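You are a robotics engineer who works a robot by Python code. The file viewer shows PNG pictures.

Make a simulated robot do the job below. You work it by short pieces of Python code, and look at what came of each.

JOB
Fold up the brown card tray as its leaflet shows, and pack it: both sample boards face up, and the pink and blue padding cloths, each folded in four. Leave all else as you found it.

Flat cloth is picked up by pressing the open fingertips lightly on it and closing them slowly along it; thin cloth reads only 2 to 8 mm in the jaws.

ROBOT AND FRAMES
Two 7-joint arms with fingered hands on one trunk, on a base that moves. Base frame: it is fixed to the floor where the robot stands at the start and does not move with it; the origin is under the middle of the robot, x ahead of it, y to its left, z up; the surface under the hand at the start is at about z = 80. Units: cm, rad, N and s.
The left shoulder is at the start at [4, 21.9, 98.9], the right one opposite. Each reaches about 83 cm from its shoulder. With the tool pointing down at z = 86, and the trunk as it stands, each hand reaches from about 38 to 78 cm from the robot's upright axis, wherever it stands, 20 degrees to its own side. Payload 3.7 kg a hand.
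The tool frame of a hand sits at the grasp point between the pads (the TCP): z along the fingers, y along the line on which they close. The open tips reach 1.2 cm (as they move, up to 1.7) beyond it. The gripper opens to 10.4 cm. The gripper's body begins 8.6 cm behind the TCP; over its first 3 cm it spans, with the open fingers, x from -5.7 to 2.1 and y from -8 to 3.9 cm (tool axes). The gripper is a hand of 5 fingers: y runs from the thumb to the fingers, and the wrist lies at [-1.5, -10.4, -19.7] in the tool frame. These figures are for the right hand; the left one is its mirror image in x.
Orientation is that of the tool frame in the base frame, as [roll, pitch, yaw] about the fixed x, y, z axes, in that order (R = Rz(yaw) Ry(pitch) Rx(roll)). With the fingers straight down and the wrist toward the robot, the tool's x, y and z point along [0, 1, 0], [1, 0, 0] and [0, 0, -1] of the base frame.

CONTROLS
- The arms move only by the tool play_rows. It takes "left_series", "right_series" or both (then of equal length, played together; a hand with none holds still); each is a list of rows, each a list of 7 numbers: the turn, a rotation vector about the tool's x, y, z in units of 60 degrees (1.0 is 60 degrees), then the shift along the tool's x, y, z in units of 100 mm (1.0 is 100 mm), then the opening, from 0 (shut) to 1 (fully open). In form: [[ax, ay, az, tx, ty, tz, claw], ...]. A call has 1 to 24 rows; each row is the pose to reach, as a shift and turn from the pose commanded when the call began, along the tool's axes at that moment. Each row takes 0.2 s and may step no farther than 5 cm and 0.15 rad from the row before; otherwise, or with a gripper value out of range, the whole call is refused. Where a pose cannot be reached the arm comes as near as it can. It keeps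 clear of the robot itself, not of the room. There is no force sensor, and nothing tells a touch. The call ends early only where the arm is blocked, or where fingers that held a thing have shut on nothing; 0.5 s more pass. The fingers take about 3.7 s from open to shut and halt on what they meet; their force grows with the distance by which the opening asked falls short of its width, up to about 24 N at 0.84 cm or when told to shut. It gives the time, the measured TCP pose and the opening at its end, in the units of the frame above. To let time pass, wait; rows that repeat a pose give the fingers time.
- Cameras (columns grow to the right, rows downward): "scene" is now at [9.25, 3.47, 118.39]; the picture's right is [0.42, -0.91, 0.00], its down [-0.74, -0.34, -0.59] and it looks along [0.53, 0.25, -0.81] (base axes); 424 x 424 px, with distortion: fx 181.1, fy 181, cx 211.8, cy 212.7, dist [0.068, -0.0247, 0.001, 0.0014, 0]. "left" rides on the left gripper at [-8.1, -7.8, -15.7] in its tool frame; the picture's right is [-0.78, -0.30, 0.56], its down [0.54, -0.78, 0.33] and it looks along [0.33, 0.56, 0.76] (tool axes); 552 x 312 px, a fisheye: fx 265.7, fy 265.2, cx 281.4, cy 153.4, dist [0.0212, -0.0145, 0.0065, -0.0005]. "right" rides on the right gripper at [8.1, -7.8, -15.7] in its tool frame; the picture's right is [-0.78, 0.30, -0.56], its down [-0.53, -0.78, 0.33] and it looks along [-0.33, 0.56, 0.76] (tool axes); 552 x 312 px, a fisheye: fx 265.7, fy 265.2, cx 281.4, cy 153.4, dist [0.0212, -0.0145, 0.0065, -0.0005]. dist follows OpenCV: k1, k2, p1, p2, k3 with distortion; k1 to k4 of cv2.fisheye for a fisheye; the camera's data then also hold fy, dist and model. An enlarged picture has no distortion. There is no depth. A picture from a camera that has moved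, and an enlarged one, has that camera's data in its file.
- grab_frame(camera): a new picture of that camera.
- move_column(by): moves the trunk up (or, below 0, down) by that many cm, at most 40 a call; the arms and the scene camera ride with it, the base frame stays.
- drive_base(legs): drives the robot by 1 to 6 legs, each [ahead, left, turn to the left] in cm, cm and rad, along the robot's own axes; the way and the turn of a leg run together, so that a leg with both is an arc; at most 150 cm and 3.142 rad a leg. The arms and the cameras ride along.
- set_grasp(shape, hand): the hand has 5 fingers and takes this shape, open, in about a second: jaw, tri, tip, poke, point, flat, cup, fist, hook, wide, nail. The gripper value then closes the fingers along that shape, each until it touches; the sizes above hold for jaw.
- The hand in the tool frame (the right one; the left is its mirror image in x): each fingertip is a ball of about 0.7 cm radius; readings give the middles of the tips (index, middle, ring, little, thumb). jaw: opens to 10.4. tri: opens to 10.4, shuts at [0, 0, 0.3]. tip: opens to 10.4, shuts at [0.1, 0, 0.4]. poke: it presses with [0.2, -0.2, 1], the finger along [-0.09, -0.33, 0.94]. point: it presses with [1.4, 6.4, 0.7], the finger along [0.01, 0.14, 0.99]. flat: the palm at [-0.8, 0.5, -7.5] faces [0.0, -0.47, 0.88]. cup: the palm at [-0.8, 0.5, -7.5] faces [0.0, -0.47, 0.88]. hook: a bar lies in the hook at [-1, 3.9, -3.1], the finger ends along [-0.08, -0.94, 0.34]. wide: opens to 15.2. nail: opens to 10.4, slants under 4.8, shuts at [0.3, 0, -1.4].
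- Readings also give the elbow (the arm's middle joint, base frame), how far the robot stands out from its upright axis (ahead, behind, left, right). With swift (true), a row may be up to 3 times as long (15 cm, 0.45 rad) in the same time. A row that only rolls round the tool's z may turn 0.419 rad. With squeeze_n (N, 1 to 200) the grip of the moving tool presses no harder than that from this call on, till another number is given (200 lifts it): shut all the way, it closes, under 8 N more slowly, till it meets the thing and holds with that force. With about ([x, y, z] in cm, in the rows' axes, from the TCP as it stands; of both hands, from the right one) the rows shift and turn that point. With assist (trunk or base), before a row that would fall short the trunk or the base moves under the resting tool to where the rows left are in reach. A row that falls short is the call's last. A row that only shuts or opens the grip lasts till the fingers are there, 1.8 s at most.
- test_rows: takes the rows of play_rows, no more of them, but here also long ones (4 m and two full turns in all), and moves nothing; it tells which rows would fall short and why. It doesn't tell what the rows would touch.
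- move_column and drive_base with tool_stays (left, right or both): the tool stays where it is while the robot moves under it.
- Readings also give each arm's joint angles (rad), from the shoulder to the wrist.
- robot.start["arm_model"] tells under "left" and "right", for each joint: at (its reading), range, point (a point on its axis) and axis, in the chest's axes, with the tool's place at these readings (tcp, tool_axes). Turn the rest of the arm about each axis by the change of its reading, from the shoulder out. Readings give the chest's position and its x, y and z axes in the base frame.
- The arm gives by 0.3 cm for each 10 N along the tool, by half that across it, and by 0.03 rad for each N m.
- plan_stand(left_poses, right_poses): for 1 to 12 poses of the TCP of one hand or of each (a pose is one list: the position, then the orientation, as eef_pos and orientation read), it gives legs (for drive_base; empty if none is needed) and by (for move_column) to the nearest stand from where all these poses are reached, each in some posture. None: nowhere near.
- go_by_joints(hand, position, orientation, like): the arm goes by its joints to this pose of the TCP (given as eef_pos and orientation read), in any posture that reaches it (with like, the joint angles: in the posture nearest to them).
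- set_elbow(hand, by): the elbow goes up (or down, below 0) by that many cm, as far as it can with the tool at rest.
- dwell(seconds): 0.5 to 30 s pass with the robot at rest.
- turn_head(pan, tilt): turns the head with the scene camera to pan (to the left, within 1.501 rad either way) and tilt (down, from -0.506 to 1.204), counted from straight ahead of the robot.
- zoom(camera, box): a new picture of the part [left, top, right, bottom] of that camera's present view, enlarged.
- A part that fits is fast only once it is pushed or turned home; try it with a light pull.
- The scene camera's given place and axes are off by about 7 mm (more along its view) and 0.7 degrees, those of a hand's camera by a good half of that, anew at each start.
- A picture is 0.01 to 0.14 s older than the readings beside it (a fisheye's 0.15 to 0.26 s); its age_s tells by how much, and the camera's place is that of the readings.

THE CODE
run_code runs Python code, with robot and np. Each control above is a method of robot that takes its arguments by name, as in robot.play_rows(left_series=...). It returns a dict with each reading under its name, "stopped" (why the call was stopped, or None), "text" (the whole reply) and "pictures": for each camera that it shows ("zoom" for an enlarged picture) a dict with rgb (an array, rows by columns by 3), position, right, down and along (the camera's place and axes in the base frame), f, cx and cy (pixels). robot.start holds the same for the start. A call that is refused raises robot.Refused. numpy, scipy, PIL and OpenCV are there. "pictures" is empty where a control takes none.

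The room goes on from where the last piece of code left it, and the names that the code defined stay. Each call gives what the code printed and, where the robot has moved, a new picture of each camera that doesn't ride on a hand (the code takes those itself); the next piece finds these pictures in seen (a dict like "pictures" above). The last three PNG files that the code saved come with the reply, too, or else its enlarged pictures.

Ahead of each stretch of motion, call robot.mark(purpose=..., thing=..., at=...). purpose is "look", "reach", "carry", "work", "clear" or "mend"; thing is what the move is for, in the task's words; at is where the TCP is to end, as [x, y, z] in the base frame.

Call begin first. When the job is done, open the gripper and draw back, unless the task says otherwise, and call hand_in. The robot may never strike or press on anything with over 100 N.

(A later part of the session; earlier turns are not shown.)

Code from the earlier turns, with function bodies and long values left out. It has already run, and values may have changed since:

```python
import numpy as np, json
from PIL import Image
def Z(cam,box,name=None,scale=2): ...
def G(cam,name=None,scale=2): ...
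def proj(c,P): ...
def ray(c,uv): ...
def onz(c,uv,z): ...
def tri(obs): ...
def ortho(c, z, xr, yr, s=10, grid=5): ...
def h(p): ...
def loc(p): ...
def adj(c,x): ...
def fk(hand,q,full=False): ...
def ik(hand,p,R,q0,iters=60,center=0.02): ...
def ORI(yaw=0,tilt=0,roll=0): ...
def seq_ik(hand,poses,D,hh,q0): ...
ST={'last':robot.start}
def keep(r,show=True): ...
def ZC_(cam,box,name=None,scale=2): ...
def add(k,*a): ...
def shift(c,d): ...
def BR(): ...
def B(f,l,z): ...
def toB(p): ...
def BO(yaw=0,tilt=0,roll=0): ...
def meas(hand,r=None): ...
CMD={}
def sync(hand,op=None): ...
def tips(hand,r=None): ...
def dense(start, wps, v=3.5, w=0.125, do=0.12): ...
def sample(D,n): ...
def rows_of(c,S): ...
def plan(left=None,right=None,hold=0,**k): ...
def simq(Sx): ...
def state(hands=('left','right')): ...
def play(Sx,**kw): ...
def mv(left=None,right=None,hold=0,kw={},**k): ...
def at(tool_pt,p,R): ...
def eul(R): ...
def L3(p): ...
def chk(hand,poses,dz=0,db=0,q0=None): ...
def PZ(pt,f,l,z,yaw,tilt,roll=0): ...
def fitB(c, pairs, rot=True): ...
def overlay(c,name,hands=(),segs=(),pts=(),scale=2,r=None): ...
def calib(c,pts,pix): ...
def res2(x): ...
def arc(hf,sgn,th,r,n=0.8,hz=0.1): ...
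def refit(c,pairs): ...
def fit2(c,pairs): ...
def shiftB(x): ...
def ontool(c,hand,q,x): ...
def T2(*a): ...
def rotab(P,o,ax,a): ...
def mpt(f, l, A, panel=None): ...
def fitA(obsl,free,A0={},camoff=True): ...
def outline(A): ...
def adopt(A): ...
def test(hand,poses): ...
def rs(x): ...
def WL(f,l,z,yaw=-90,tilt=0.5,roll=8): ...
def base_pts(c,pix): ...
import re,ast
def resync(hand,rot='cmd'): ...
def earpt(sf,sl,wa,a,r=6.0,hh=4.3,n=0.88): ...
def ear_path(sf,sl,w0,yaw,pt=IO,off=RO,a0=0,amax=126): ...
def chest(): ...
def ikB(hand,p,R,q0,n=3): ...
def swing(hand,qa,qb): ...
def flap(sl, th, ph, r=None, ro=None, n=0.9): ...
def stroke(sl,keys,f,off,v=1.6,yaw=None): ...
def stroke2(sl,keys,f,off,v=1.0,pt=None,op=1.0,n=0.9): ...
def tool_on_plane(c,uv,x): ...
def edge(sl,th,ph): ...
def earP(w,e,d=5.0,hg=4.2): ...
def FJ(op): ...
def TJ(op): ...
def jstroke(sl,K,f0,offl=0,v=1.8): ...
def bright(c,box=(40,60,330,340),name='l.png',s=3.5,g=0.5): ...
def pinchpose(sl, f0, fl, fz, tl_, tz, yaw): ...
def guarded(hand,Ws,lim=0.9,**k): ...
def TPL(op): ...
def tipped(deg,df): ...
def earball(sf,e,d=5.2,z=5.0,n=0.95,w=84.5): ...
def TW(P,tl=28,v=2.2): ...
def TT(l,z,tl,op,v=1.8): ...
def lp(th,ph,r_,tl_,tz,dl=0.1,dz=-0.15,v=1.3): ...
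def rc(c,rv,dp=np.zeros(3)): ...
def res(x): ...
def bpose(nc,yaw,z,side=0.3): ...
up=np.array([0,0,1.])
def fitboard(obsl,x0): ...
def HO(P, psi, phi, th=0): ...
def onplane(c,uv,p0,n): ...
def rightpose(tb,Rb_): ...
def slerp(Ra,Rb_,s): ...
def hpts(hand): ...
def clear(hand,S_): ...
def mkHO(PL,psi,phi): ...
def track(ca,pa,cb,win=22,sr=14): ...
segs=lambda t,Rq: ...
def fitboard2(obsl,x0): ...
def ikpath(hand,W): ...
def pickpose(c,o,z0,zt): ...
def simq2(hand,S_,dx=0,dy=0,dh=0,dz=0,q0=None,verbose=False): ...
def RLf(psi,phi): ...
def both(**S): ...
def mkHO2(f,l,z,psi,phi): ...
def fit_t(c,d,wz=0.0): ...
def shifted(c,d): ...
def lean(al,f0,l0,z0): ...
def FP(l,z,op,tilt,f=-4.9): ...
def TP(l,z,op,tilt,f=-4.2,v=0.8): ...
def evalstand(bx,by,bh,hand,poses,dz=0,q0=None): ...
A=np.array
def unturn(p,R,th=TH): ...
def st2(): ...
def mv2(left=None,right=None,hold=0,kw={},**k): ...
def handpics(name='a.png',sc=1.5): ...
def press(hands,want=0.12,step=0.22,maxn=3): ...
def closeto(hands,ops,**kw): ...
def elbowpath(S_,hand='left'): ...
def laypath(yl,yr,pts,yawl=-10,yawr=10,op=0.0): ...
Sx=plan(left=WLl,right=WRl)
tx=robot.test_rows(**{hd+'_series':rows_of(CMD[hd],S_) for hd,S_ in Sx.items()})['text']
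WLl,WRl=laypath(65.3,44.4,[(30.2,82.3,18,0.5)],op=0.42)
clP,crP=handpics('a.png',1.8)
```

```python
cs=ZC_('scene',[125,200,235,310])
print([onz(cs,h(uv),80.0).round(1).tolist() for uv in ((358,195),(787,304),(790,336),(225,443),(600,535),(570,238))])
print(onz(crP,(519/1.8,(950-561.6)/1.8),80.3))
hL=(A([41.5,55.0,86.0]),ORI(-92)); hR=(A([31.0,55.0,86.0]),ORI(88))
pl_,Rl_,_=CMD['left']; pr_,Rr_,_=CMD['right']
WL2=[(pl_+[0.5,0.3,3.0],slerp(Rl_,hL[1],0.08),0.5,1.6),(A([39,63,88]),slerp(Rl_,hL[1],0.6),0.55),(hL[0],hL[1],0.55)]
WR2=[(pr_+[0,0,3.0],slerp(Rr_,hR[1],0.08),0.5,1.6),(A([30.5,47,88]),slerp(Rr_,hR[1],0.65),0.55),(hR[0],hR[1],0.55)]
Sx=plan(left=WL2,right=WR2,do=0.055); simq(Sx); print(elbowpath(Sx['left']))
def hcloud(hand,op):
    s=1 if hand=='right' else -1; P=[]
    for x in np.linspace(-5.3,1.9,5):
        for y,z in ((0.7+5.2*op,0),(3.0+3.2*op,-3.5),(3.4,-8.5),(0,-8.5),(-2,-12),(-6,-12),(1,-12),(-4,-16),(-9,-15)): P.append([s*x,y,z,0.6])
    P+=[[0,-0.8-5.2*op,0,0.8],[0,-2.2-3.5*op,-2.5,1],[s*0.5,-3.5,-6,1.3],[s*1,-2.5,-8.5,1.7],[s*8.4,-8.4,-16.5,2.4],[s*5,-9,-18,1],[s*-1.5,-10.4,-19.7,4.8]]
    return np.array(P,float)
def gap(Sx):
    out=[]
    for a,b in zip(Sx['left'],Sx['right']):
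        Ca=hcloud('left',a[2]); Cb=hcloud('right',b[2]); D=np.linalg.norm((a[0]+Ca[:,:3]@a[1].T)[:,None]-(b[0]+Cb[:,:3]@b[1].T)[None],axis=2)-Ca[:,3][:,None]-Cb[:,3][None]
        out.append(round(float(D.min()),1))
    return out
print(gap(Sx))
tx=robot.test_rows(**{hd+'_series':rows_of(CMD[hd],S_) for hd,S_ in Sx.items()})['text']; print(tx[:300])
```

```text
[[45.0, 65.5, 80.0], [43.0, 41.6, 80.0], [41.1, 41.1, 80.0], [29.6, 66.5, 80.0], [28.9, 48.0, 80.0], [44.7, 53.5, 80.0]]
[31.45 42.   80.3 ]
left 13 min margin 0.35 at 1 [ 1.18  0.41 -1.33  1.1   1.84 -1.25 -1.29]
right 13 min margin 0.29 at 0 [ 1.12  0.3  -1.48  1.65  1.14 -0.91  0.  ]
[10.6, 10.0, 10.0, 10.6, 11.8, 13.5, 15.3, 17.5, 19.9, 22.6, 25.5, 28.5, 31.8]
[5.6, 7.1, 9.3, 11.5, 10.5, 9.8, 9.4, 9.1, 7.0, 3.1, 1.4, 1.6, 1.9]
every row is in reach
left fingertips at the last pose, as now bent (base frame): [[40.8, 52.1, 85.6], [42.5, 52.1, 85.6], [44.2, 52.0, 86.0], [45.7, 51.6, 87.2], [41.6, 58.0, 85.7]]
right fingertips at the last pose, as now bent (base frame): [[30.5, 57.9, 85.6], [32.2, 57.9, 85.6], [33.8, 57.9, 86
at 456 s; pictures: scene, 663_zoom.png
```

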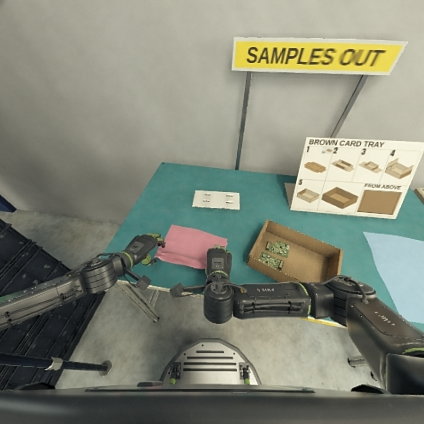

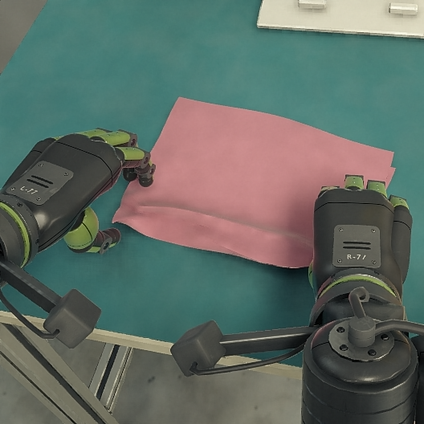

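```python
hL=(A([41.0,53.6,85.0]),ORI(-92)); hR=(A([30.9,53.6,85.0]),ORI(88))
WL2=[(pl_+[0.8,0.0,2.2],slerp(Rl_,hL[1],0.06),0.48,1.6),(A([37,63.5,86.5]),slerp(Rl_,hL[1],0.35),0.55),(A([41.3,59,87]),slerp(Rl_,hL[1],0.8),0.55),(hL[0],hL[1],0.55)]
WR2=[(pr_+[0,0,2.5],slerp(Rr_,hR[1],0.08),0.5,1.6),(A([30.3,47,87]),slerp(Rr_,hR[1],0.7),0.55),(hR[0],hR[1],0.55)]
Sx=plan(left=WL2,right=WR2,do=0.055); print(elbowpath(Sx['left']),gap(Sx))
tx=robot.test_rows(**{hd+'_series':rows_of(CMD[hd],S_) for hd,S_ in Sx.items()})['text']; print(tx[:30])
if tx.startswith('every') and min(gap(Sx))>1.0:
    robot.mark(purpose='reach',thing='pink cloth, middle line of the half',at=[41.0,53.6,81.2])
    ok=play(Sx); st2()
    clP,crP=handpics('a.png',1.8)
    csQ=ZC_('scene',[135,190,255,310],'c.png')
    Image.fromarray(np.hstack([ortho(c,80.05,(22,52),(36,72),s=13) for c in (clP,crP,csQ)])).save('b.png')
```

```text
[10.7, 10.4, 10.8, 11.9, 13.8, 15.5, 17.2, 19.2, 21.4, 23.8, 26.5, 29.2, 32.1] [5.5, 7.2, 9.4, 11.3, 10.7, 9.9, 9.1, 8.0, 6.5, 4.1, 2.2, 2.0, 1.5]
every row is in reach
left fin
left t 459.5 [41.   53.59 84.92] dev [ 0.   -0.01 -0.08] w 5.6 elbow [16.98, 76.8, 111.59] q [ 1.28  0.43 -1.58  1.15  2.02 -1.09 -1.29]
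    tips [[40.28, 50.1, 84.55], [41.98, 49.99, 84.56], [43.73, 49.9, 84.89], [41.15, 57.19, 84.61]]
right t 459.5 [30.99 53.55 84.94] dev [ 0.09 -0.05 -0.06] w 5.57 elbow [31.1, 14.51, 112.01] q [ 1.32  0.34 -1.75  1.7   1.21 -0.7   0.13]
    tips [[30.54, 57.11, 84.53], [32.27, 56.99, 84.56], [33.75, 57.03, 84.94], [30.95, 49.9, 84.69]]
at 460 s; pictures: scene, a.png, c.png, b.png
```

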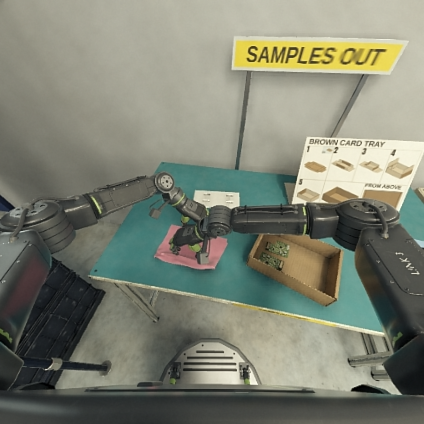

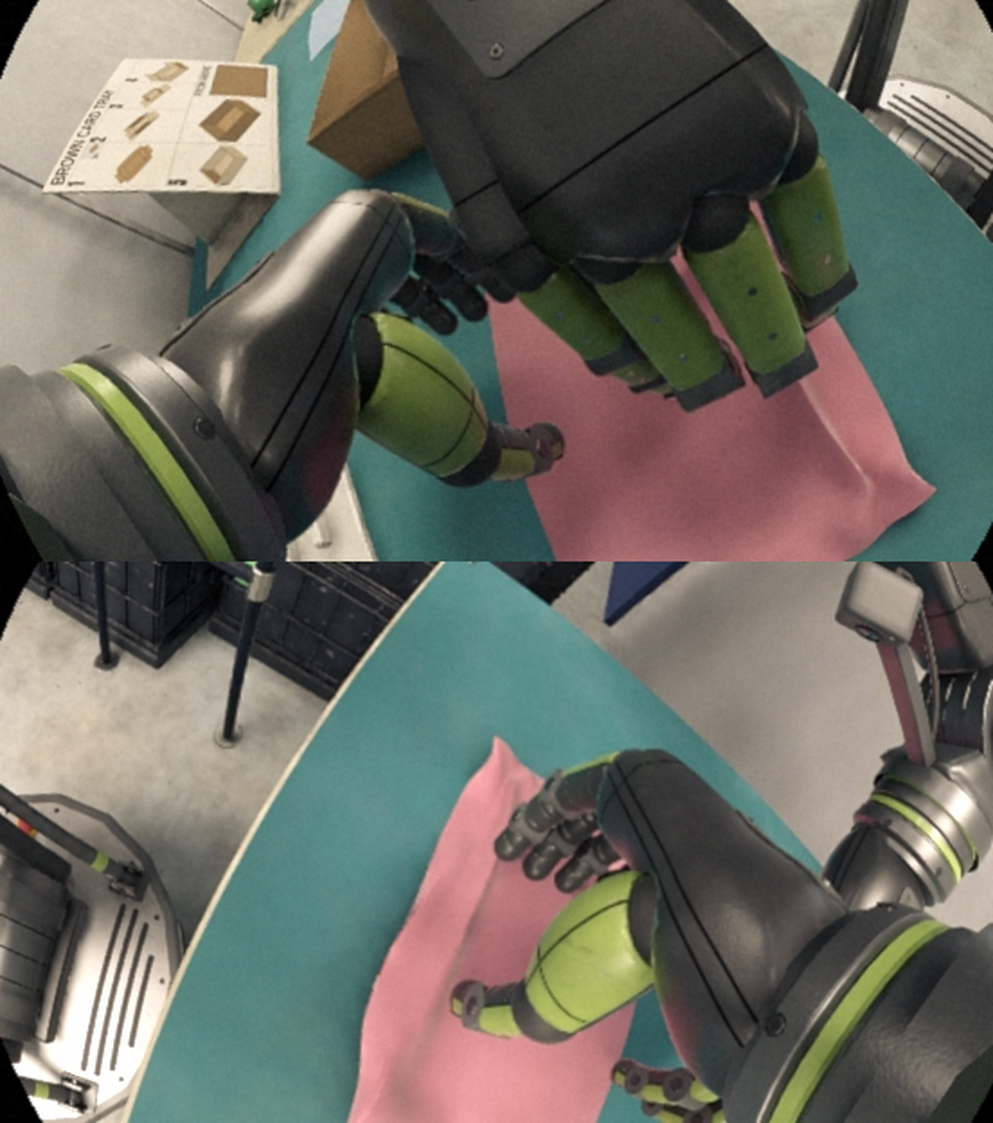

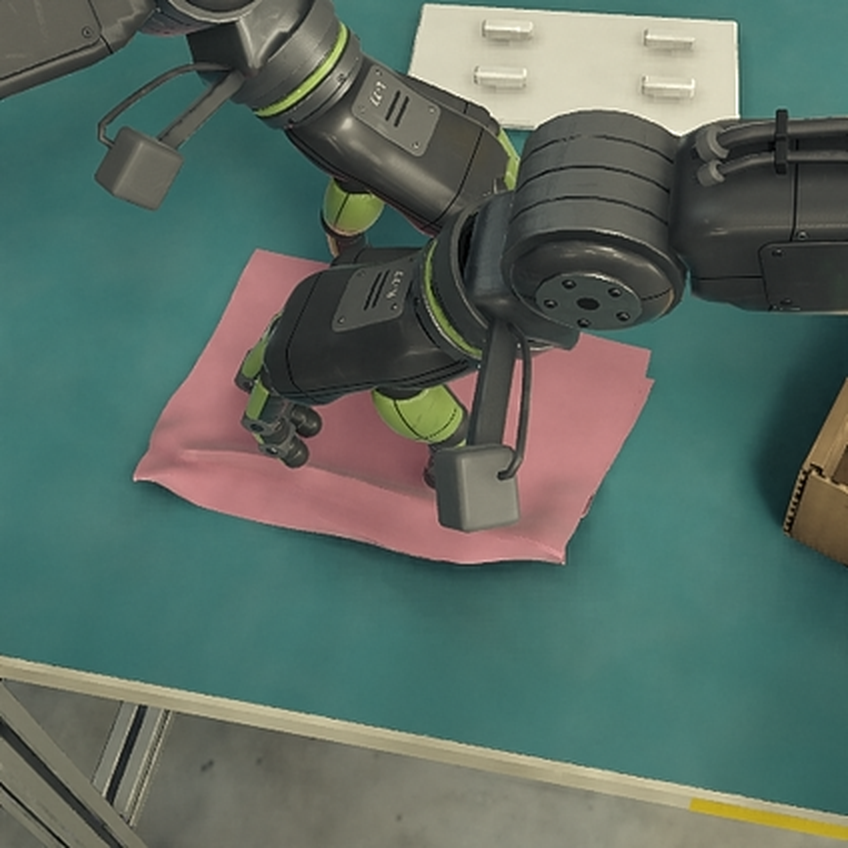

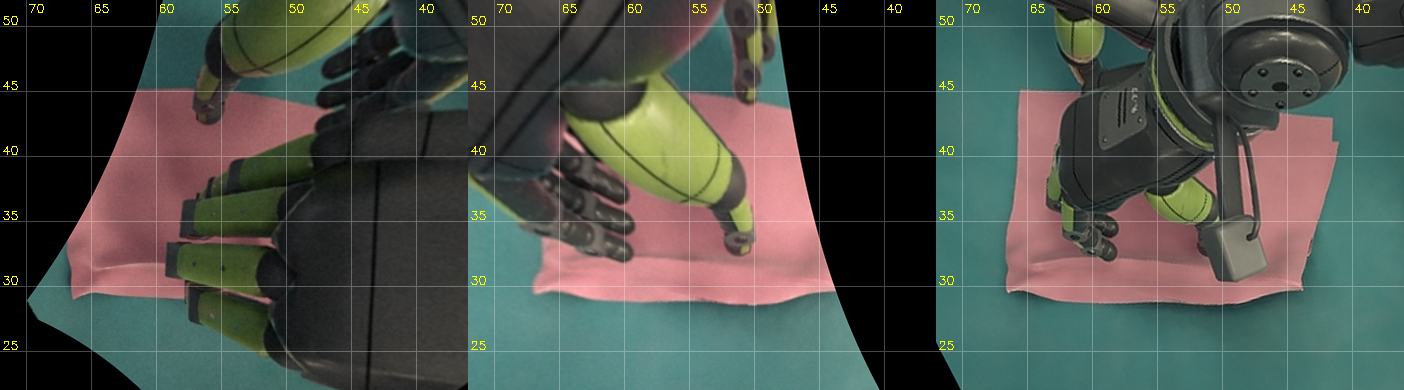

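```python
gL=(A([41.0,53.3,80.85]),ORI(-96)); gR=(A([30.8,54.7,80.85]),ORI(84))
Sx=plan(left=[(gL[0]+1.3*up,gL[1],0.55,1.6),(gL[0],gL[1],0.55,0.6)],right=[(gR[0]+1.3*up,gR[1],0.55,1.6),(gR[0],gR[1],0.55,0.6)],hold=1); print(gap(Sx))
ok=play(Sx); st2()
press(('left','right'),want=0.17,step=0.18,maxn=2)
clP,crP=handpics('a.png',1.8)
```

```text
[1.7, 1.8, 1.9, 1.9, 1.9, 1.9]
left t 461.2 [41.04 53.29 80.91] dev [ 0.04 -0.01  0.06] w 5.65 elbow [17.5, 74.49, 109.19] q [ 1.21  0.35 -1.56  1.    2.01 -1.13 -1.45]
    tips [[40.06, 49.86, 80.53], [41.83, 49.65, 80.55], [43.49, 49.4, 80.88], [41.49, 56.97, 80.54]]
right t 461.2 [30.83 54.83 81.01] dev [0.03 0.13 0.16] w 5.63 elbow [30.3, 16.0, 109.09] q [ 1.22  0.29 -1.76  1.62  1.07 -0.67  0.23]
    tips [[30.53, 58.38, 80.65], [32.34, 58.17, 80.64], [33.82, 58.12, 81.01], [30.54, 51.19, 80.75]]
{'left': 0.24, 'right': 0.38}
at 462 s; pictures: scene, a.png
```

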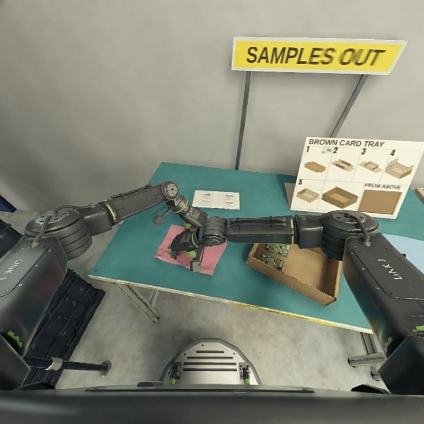

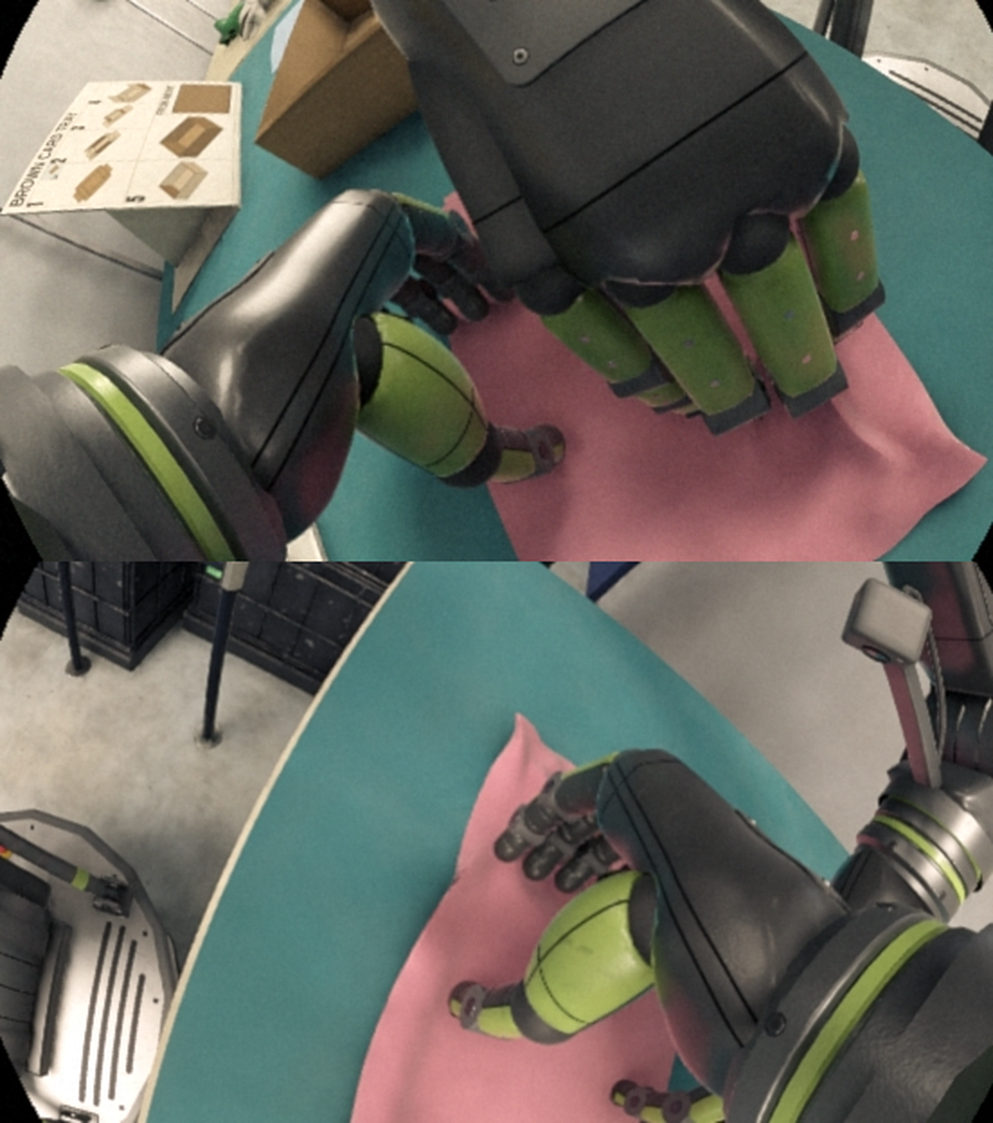

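```python
def slowclose(hands,dzs,n=14,**kw):
    S={}
    for hd,dz in zip(hands,dzs):
        p,R,o=CMD[hd]; S[hd]=[(p+up*(dz*min(1,3*s)+0.004*(i%2)+0.02*s),R,o*(1-s)) for i,s in enumerate(np.linspace(1/n,1,n))]; S[hd]+=[S[hd][-1]]
    return play(S,**kw)
robot.mark(purpose='work',thing='pink cloth: second fold',at=[float(a) for a in CMD['left'][0]+4*up])
ok=slowclose(('left','right'),(0.0,0.12),squeeze_n=15); st2()
cs=ZC_('scene',[150,205,240,295],'a.png')
if ok:
    ok=mv2(left=[(CMD['left'][0]+4*up,None,0.0,1.2)],right=[(CMD['right'][0]+4*up,None,0.0,1.2)])
    clP,crP=handpics('b.png',1.8); cs=ZC_('scene',[150,205,240,295],'c.png')
```

```text
STOPPED stopped in row 5 (left hand): the held thing left the tool; the commanded pose is now the measured one
t: 466.5
left_eef_pos: [41.12, 53.14, 80.94]
left_orientation: [3.133, -0.002, -0.109]
left_width: 3.92
left_shape: jaw
left_fingertips: [[-0.63, 2.71, 0.51], [1.11, 2.63, 0.44], [2.8, 2.71, 0.05], [4.26, 2.79, -1.14], [0.04, -2.95, 0.34]]
left_joint angles: [1.206, 0.347, -1.552, 0.997, 2.011, -1.131, -1.454]
left_elbow: [17.5, 74.49, 109.19]
right_eef_pos: [30.9, 54.83, 81.01]
right_orientation: [-3.141, 0.0, 3.035]
right_width: 3.57
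right_shape: jaw
right_fingertips: [[0.63, 2.38, 0.23], [-1.04, 2.53, 0.33], [-2.69, 2.23, -0.03], [-4.26, 2.43, -1.17], [0.08, -1.95, 0.06]]
right_joint angles: [1.225, 0.288, -1.761, 1.614, 1.068, -0.674, 0.234]
right_elbow: [30.3, 16.0, 109.2]
left joints allow a turn about the tool's z of: [0.698, -0.698]
right joints allow a turn about the tool's z of: [2.618, -1.222]
trunk travel left (down, up): [-43.7, 3.4]
robot x, y, heading: [-7.87, 37.95, 0.21]
stands out: [61.0, 32.0, 37.0, 35.0]
chest position: [-7.59, 37.78, 119.95]
chest axes: [[0.9786, 0.2057, -0.0031], [-0.2057, 0.9786, -0.0003], [0.0029, 0.001, 1.0]]
head pan, tilt: [0.002, 0.848]
stopped in row 5 (left hand): the held thing left the tool; the commanded pose is now the measured one
left t 466.5 [41.12 53.14 80.94] dev [0. 0. 0.] w 3.92 elbow [17.5, 74.49, 109.19] q [ 1.21  0.35 -1.55  1.    2.01 -1.13 -1.45]
    tips [[40.2, 50.51, 80.45], [41.94, 50.4, 80.52], [43.61, 50.14, 80.92], [41.48, 56.07, 80.57]]
right t 466.5 [30.9  54.83 81.01] dev [0. 0. 0.] w 3.57 elbow [30.3, 16.0, 109.2] q [ 1.23  0.29 -1.76  1.61  1.07 -0.67  0.23]
    tips [[30.53, 57.26, 80.78], [32.2, 57.23, 80.68], [33.81, 56.76, 81.04], [30.61, 52.9, 80.95]]
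at 467 s; pictures: scene, a.png
```

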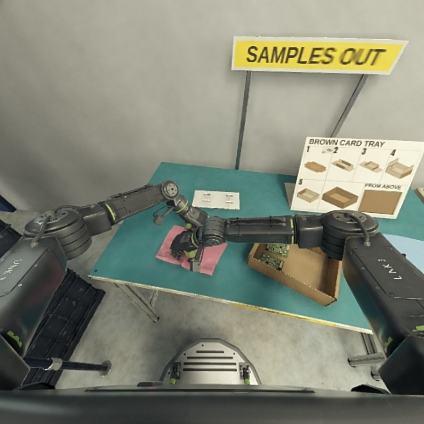

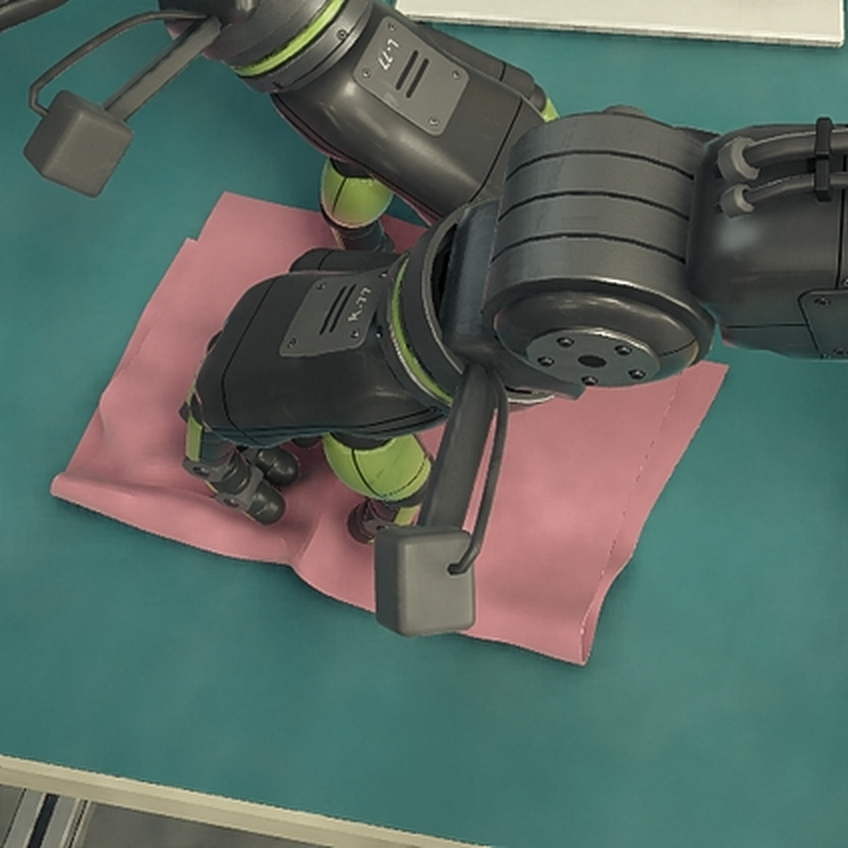

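```python
for hd in ('left','right'): sync(hd,0.38)
Lp=[(A([40.5,64.5,81]),ORI(-92)),(A([40.5,60,103]),ORI(-92))]
Rp=[(A([30.8,65.5,81]),ORI(88)),(A([30.8,61,103]),ORI(88))]
print('L',evalstand(-7.87,37.95,0.21,'left',Lp,q0=ST['last']['left_joint angles']),'R',evalstand(-7.87,37.95,0.21,'right',Rp,q0=ST['last']['right_joint angles']))
Lt=[(B(3.2,0.3,23.5),BO(-90)),(B(3.2,-11.5,11.5),BO(-90)),(B(3.2,-2.7,2),BO(-90,8))]
Rt=[(B(-6.4,0.3,23.5),BO(90)),(B(-6.4,-11.5,11.5),BO(90)),(B(-6.4,-2.7,2),BO(90,-8))]
for st in ((-7.9,38,-0.45),(-7.9,30,-0.35),(-9,22,-0.25),(-9,15,-0.1),(-9,10,0.0),(-6,28,-0.3)):
    print(st,'L',evalstand(*st,'left',Lt),'| R',evalstand(*st,'right',Rt))
```

```text
L 0.67 0.45 pole 28 R 0.33 0.50
(-7.9, 38, -0.45) L 0.67 0.45 0.68 pole 60 | R 0.67 0.74 0.76
(-7.9, 30, -0.35) L 0.64 0.58 0.78 pole 60 | R 0.74 0.67 0.74
(-9, 22, -0.25) L 0.58 0.67 0.82 pole 61 | R 0.65 0.58 0.65
(-9, 15, -0.1) L 0.50 0.66 0.75 pole 61 | R 0.64 0.47 0.65
(-9, 10, 0.0) L 0.44 0.65 0.67 pole 62 | R 0.61 0.43 0.62
(-6, 28, -0.3) L 0.65 0.59 0.79 pole 60 | R 0.63 0.53 0.78
at 467 s; pictures: none, as the robot has not moved
```

```python
for hd in ('left','right'): resync(hd,rot='meas')
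pl_,Rl_,_=CMD['left']; pr_,Rr_,_=CMD['right']
hL=(A([40.4,64.8,83.6]),ORI(-94)); hR=(A([30.6,65.6,83.6]),ORI(86))
Sx=plan(left=[(pl_+1.0*up,Rl_,0.43,0.8),(pl_+[0,1.5,3.2],Rl_,0.45,2.0),(hL[0],hL[1],0.45,3.0)],right=[(pr_+1.0*up,Rr_,0.43,0.8),(pr_+[0,1.5,3.2],Rr_,0.45,2.0),(hR[0],hR[1],0.45,3.0)],do=0.055); print(gap(Sx),elbowpath(Sx['left']))
tx=robot.test_rows(**{hd+'_series':rows_of(CMD[hd],S_) for hd,S_ in Sx.items()})['text']; print(tx[:30])
if tx.startswith('every') and min(gap(Sx))>0.9:
    robot.mark(purpose='reach',thing='pink cloth, left short edge (both layers)',at=[40.4,64.8,80.9])
    ok=play(Sx); st2()
    clP,crP=handpics('a.png',1.8)
    csQ=ZC_('scene',[130,195,240,305],'c.png')
    Image.fromarray(np.hstack([ortho(c,79.95,(22,52),(38,74),s=13) for c in (clP,crP,csQ)])).save('b.png')
```

```text
left resync [-0.07  0.1   0.06]
right resync [ 0.03 -0.11 -0.07]
[1.9, 1.8, 1.7, 1.6, 1.5, 1.4] [33.9, 33.1, 31.9, 30.5, 29.2, 28.1]
every row is in reach
left fin
left t 469.4 [40.4  64.79 83.57] dev [ 0.   -0.01 -0.03] w 4.52 elbow [14.39, 80.0, 111.01] q [ 1.24  0.55 -1.5   1.    2.05 -1.26 -1.57]
    tips [[39.59, 61.86, 83.15], [41.32, 61.7, 83.14], [43.01, 61.57, 83.47], [40.61, 67.87, 83.31]]
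right t 469.4 [30.56 65.8  83.68] dev [-0.04  0.2   0.08] w 4.67 elbow [29.12, 26.4, 109.81] q [ 1.25 -0.04 -1.7   1.27  1.22 -0.73  0.1 ]
    tips [[30.25, 68.83, 83.4], [31.91, 68.81, 83.3], [33.49, 68.61, 83.68], [30.29, 62.69, 83.37]]
at 469 s; pictures: scene, a.png, c.png, b.png
```

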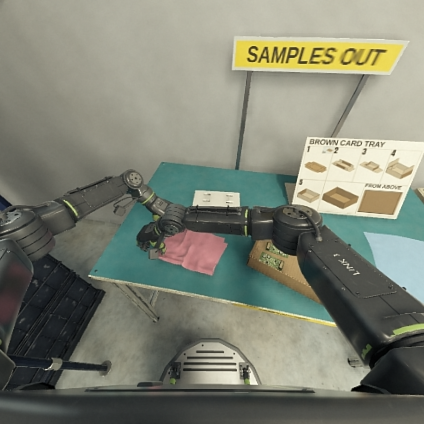

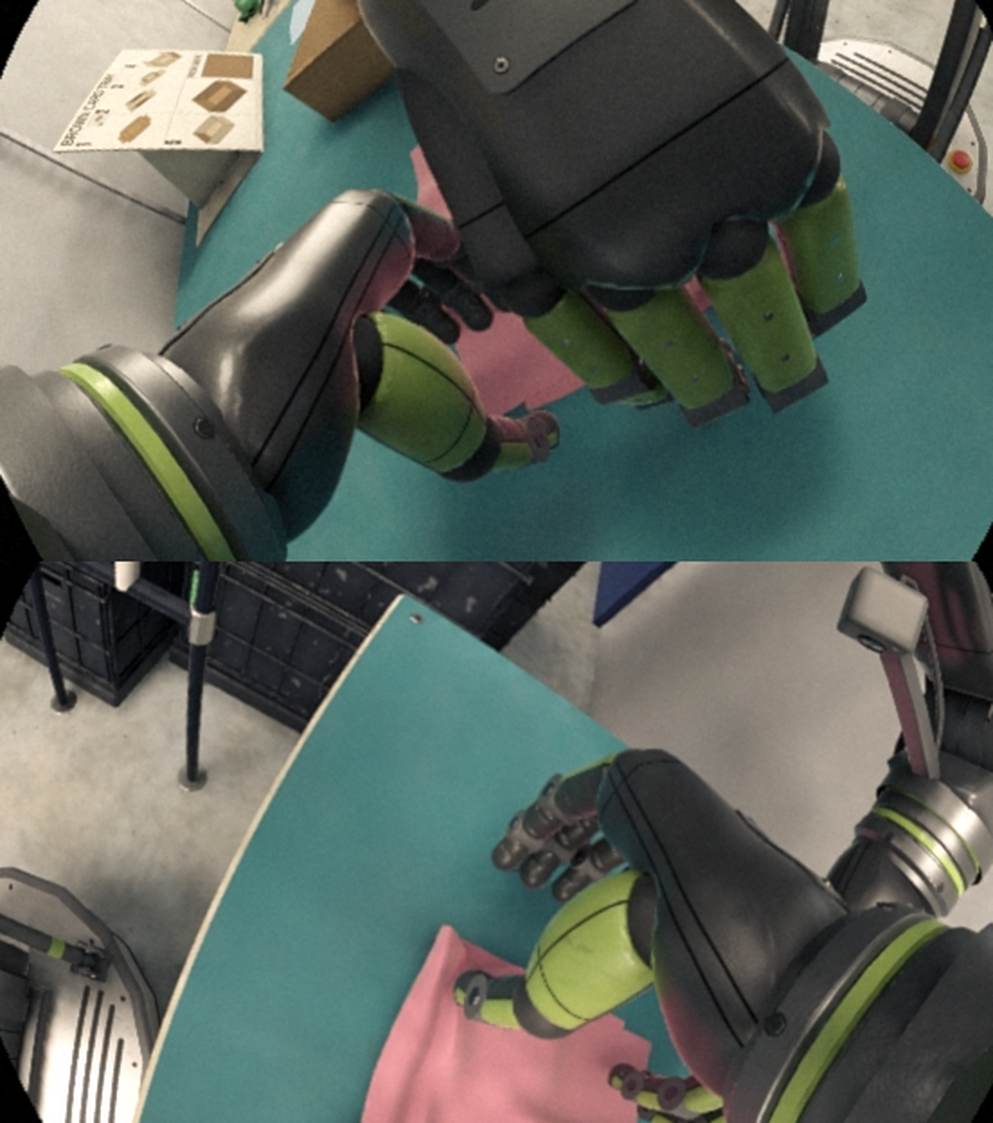

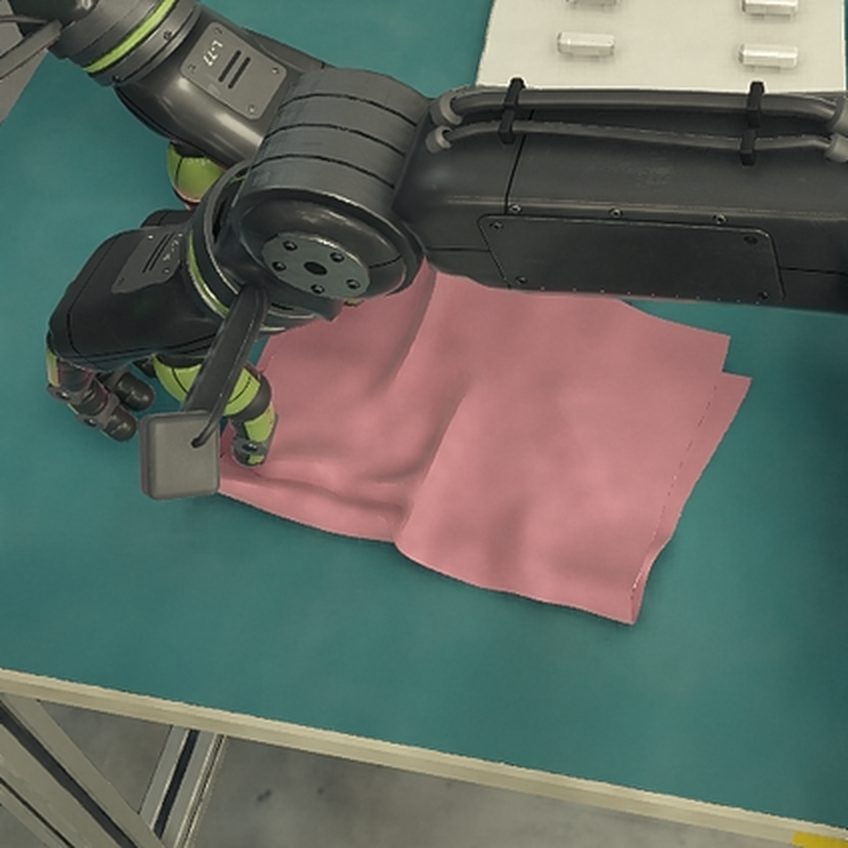

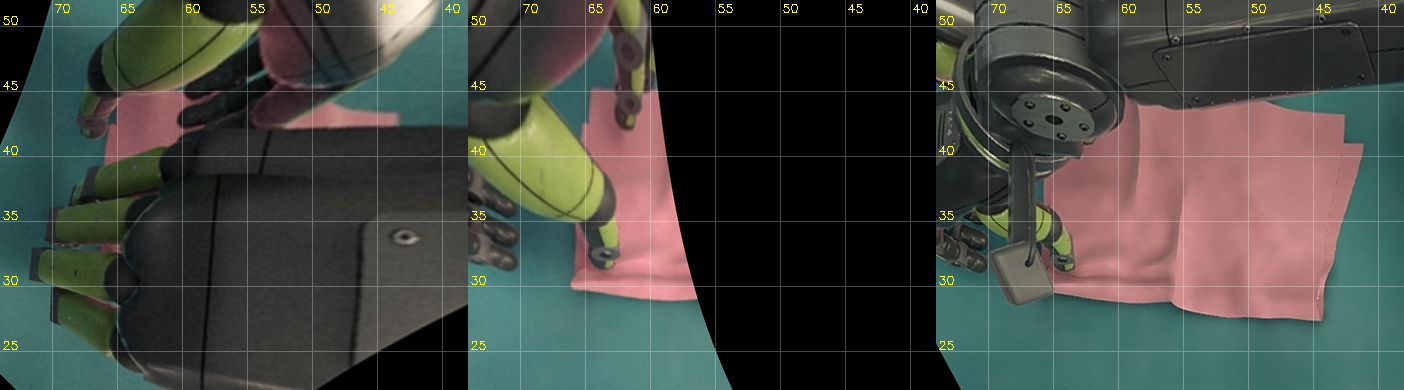

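```python
gL=(A([40.7,64.3,80.8]),ORI(-93)); gR=(A([31.0,64.3,80.85]),ORI(87))
Sx=plan(left=[(gL[0]+1.2*up,gL[1],0.45,1.5),(gL[0],gL[1],0.45,0.6)],right=[(gR[0]+1.2*up,gR[1],0.45,1.5),(gR[0],gR[1],0.45,0.6)],hold=1); print(gap(Sx))
ok=play(Sx); st2()
press(('left','right'),want=0.08,step=0.15,maxn=2)
def sweep(spec,n=10,**kw):
    # spec: hand -> sign of the TCP's travel along tool y (toward the digit that stays)
    S={}
    for hd,sg in spec.items():
        p,R,o=CMD[hd]; S[hd]=[(p+R[:,1]*sg*5.2*o*s,R,o*(1-s)) for s in np.linspace(1/n,1,n)]; S[hd]+=[S[hd][-1]]
    end={hd:S[hd][-1] for hd in S}
    for it in range(4):
        if play(S,**kw): return True
        if 'held thing' not in (ST['last'].get('stopped') or ''): return False
        k=int(re.search(r'row (\d+)',ST['last']['stopped']).group(1))
        for hd in S: resync(hd,rot='meas'); S[hd]=S[hd][k:] or [end[hd]]
    return False
robot.mark(purpose='work',thing='pink cloth: pinch both layers of the short edge',at=[40.6,62.0,80.8])
ok=sweep({'left':1,'right':-1},squeeze_n=15); st2()
a2=ZC_('left',[235,120,365,250]); b2=ZC_('right',[210,120,340,250])
Image.fromarray(np.hstack([a2['rgb'],b2['rgb']])).save('a.png')
```

```text
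[1.2, 1.1, 1.1, 1.1, 1.1]
left t 470.9 [40.72 64.26 80.93] dev [ 0.02 -0.04  0.13] w 4.58 elbow [14.91, 78.7, 109.6] q [ 1.19  0.5  -1.5   0.92  2.05 -1.24 -1.62]
    tips [[39.95, 61.32, 80.52], [41.68, 61.18, 80.51], [43.37, 61.07, 80.84], [40.89, 67.35, 80.66]]
right t 470.9 [30.93 64.52 81.  ] dev [-0.07  0.22  0.15] w 4.73 elbow [28.2, 25.3, 106.99] q [ 1.15 -0.01 -1.64  1.24  1.18 -0.74 -0.  ]
    tips [[30.56, 67.54, 80.72], [32.23, 67.55, 80.61], [33.81, 67.38, 80.99], [30.88, 61.27, 80.65]]
left t 473.6 [40.57 61.79 80.98] dev [-0.01 -0.17  0.18] w 0.0 elbow [15.09, 78.39, 109.4] q [ 1.19  0.49 -1.5   0.98  2.02 -1.2  -1.55]
    tips [[40.01, 61.78, 80.56], [41.63, 61.59, 80.58], [43.36, 61.65, 80.95], [40.63, 62.92, 80.65]]
right t 473.6 [30.9  62.16 80.98] dev [0.02 0.2  0.13] w 0.87 elbow [28.8, 22.8, 106.9] q [ 1.14  0.07 -1.64  1.35  1.15 -0.74  0.03]
    tips [[30.48, 63.28, 80.58], [32.06, 63.28, 80.53], [33.61, 62.76, 81.0], [30.86, 61.75, 80.93]]
at 474 s; pictures: scene, a.png
```

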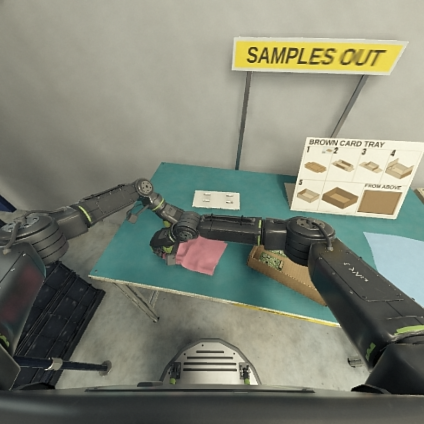

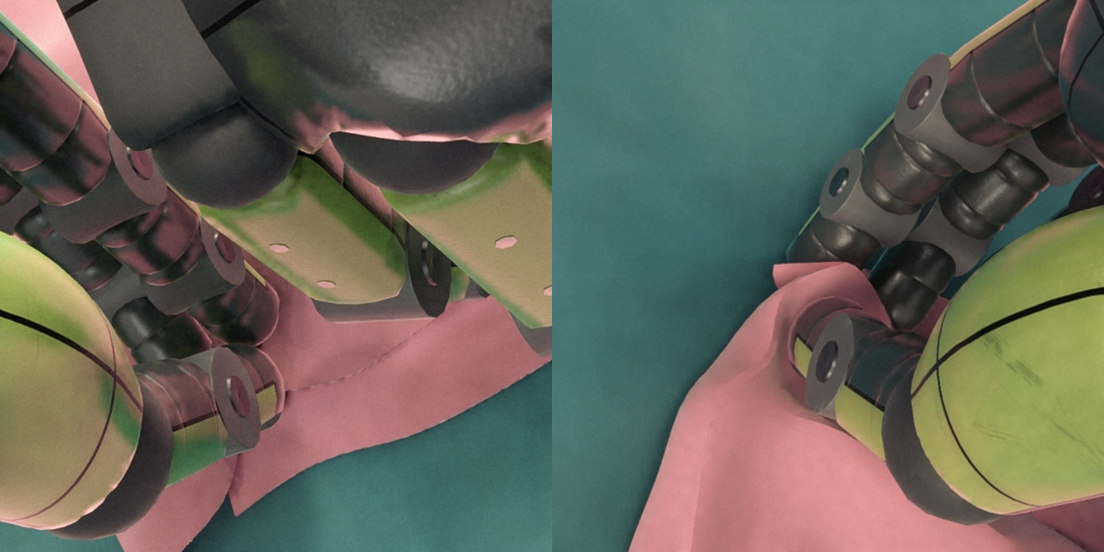

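```python
a=ZC_('left',[240,130,400,290],'a.png'); b=ZC_('right',[300,212,400,312],'b.png')
Image.fromarray(ortho(a,79.9,(33,48),(57,70),s=50,grid=1)).save('c.png')
```

```text
at 474 s; pictures: a.png, b.png, c.png
```

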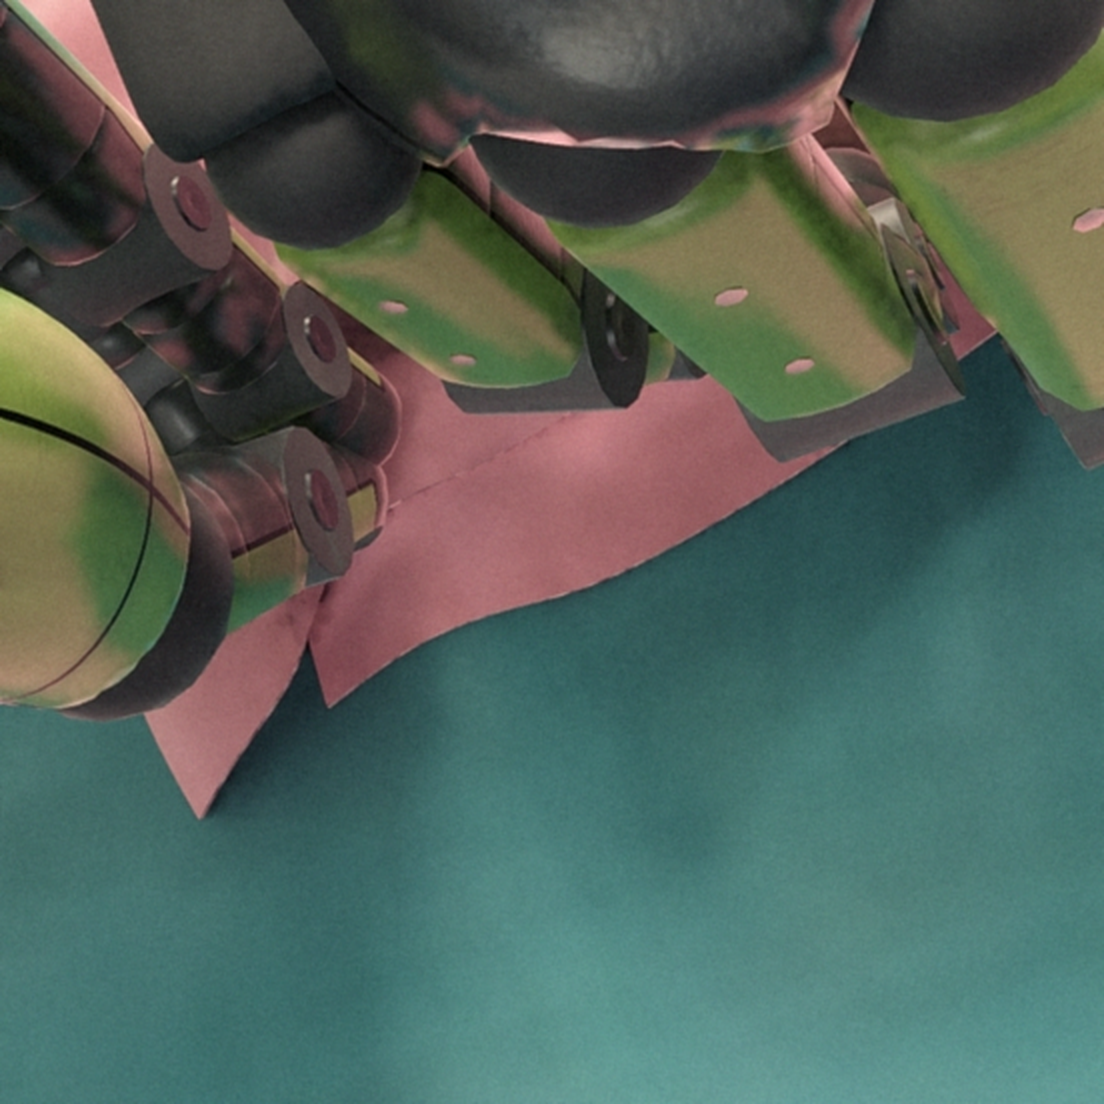

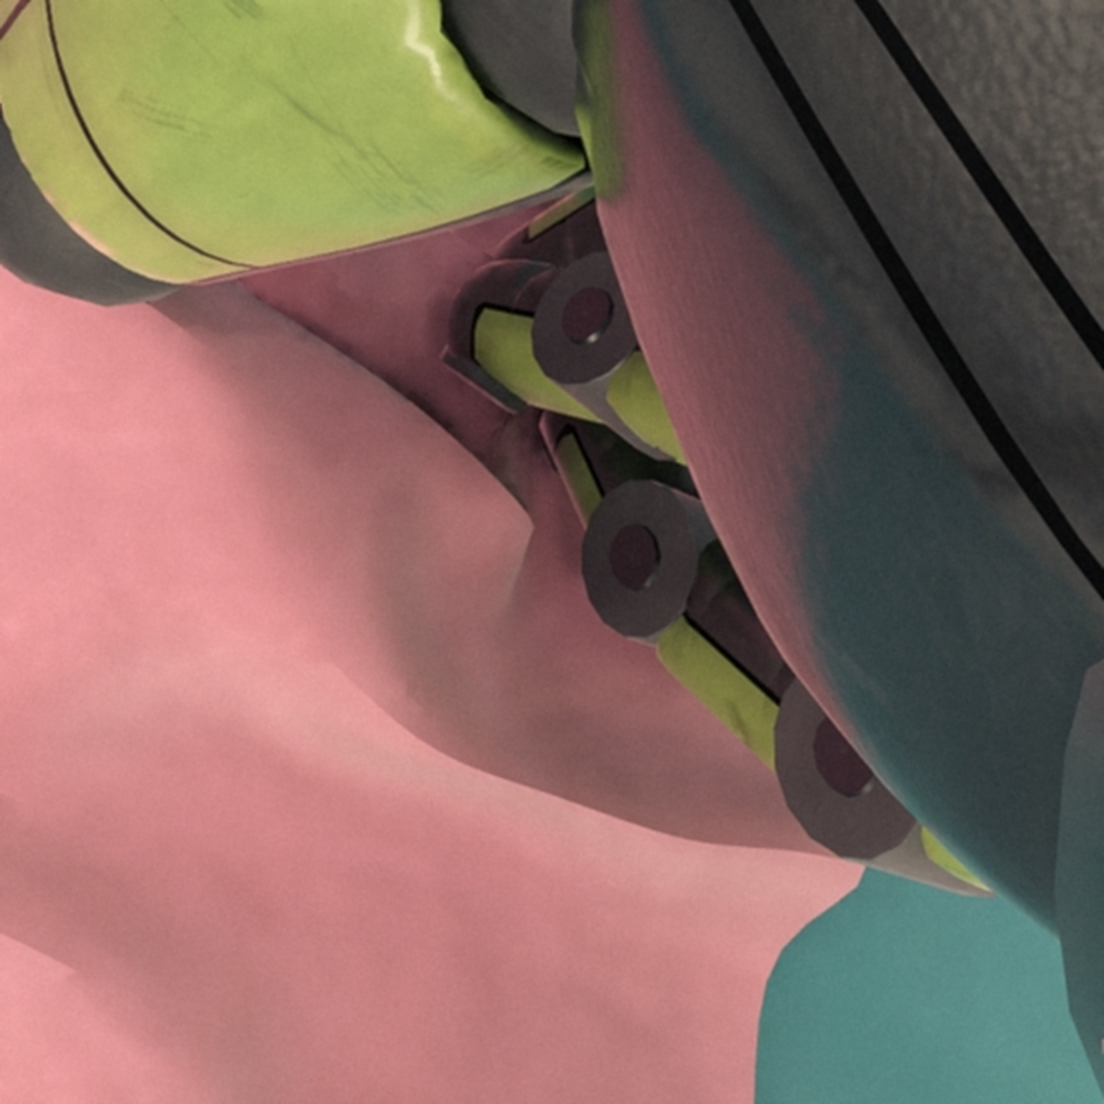

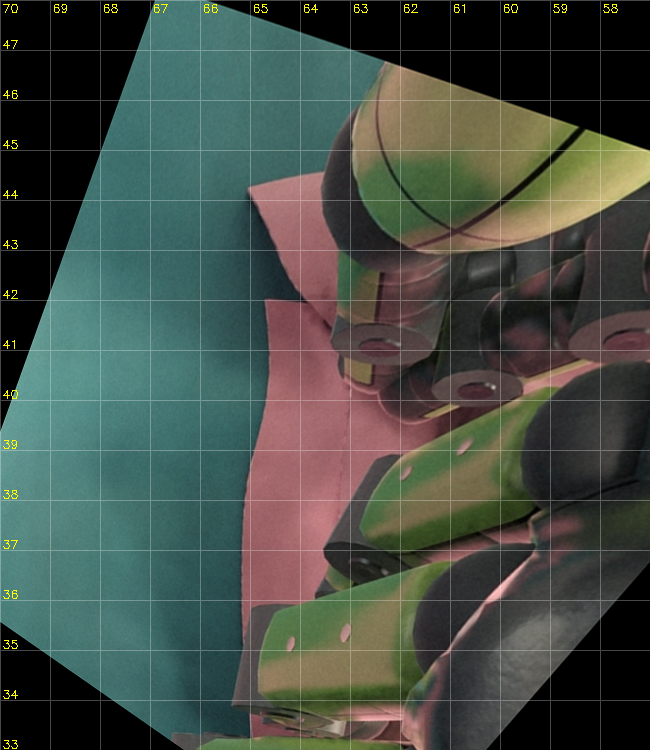

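```python
p,R,_=CMD['left']; op=0.54
R2_=ORI(-92); g=at(TJ(op),A([40.5,64.05,0]),R2_); g[2]=80.75; print(g)
robot.mark(purpose='mend',thing='pink cloth: take both layers at the far corner',at=[float(a) for a in g])
Sx=plan(left=[(p+1.6*up,R,0.12,0.9),(g+1.7*up,R2_,op),(g,R2_,op,0.7)],do=0.055,hold=1); print(gap(both(left=Sx['left'],right=[tuple(CMD['right'])])))
ok=play(Sx); press(('left',),want=0.1,step=0.12,maxn=1); st2()
a=ZC_('left',[240,130,400,290],'a.png')
Image.fromarray(ortho(a,79.9,(33,48),(54,68),s=50,grid=1)).save('c.png')
```

```text
[40.37 60.44 80.75]
[1.2, 1.4, 1.5, 1.5, 1.5, 1.5, 1.6, 1.6, 1.5, 1.5, 1.4, 1.2, 1.1, 1.1]
left t 477.1 [40.39 60.34 80.89] dev [ 0.02 -0.1   0.14] w 5.51 elbow [15.1, 78.4, 109.52] q [ 1.2   0.49 -1.53  1.03  2.03 -1.15 -1.5 ]
    tips [[39.62, 56.84, 80.52], [41.32, 56.91, 80.66], [43.0, 56.68, 80.89], [40.5, 63.97, 80.58]]
right t 477.1 [30.9  62.17 80.97] dev [0.02 0.21 0.12] w 0.58 elbow [28.81, 22.81, 106.81] q [ 1.15  0.07 -1.64  1.35  1.15 -0.74  0.03]
    tips [[30.27, 63.2, 80.57], [32.07, 63.26, 80.59], [33.64, 62.57, 80.98], [30.76, 61.76, 80.91]]
at 477 s; pictures: scene, a.png, c.png
```

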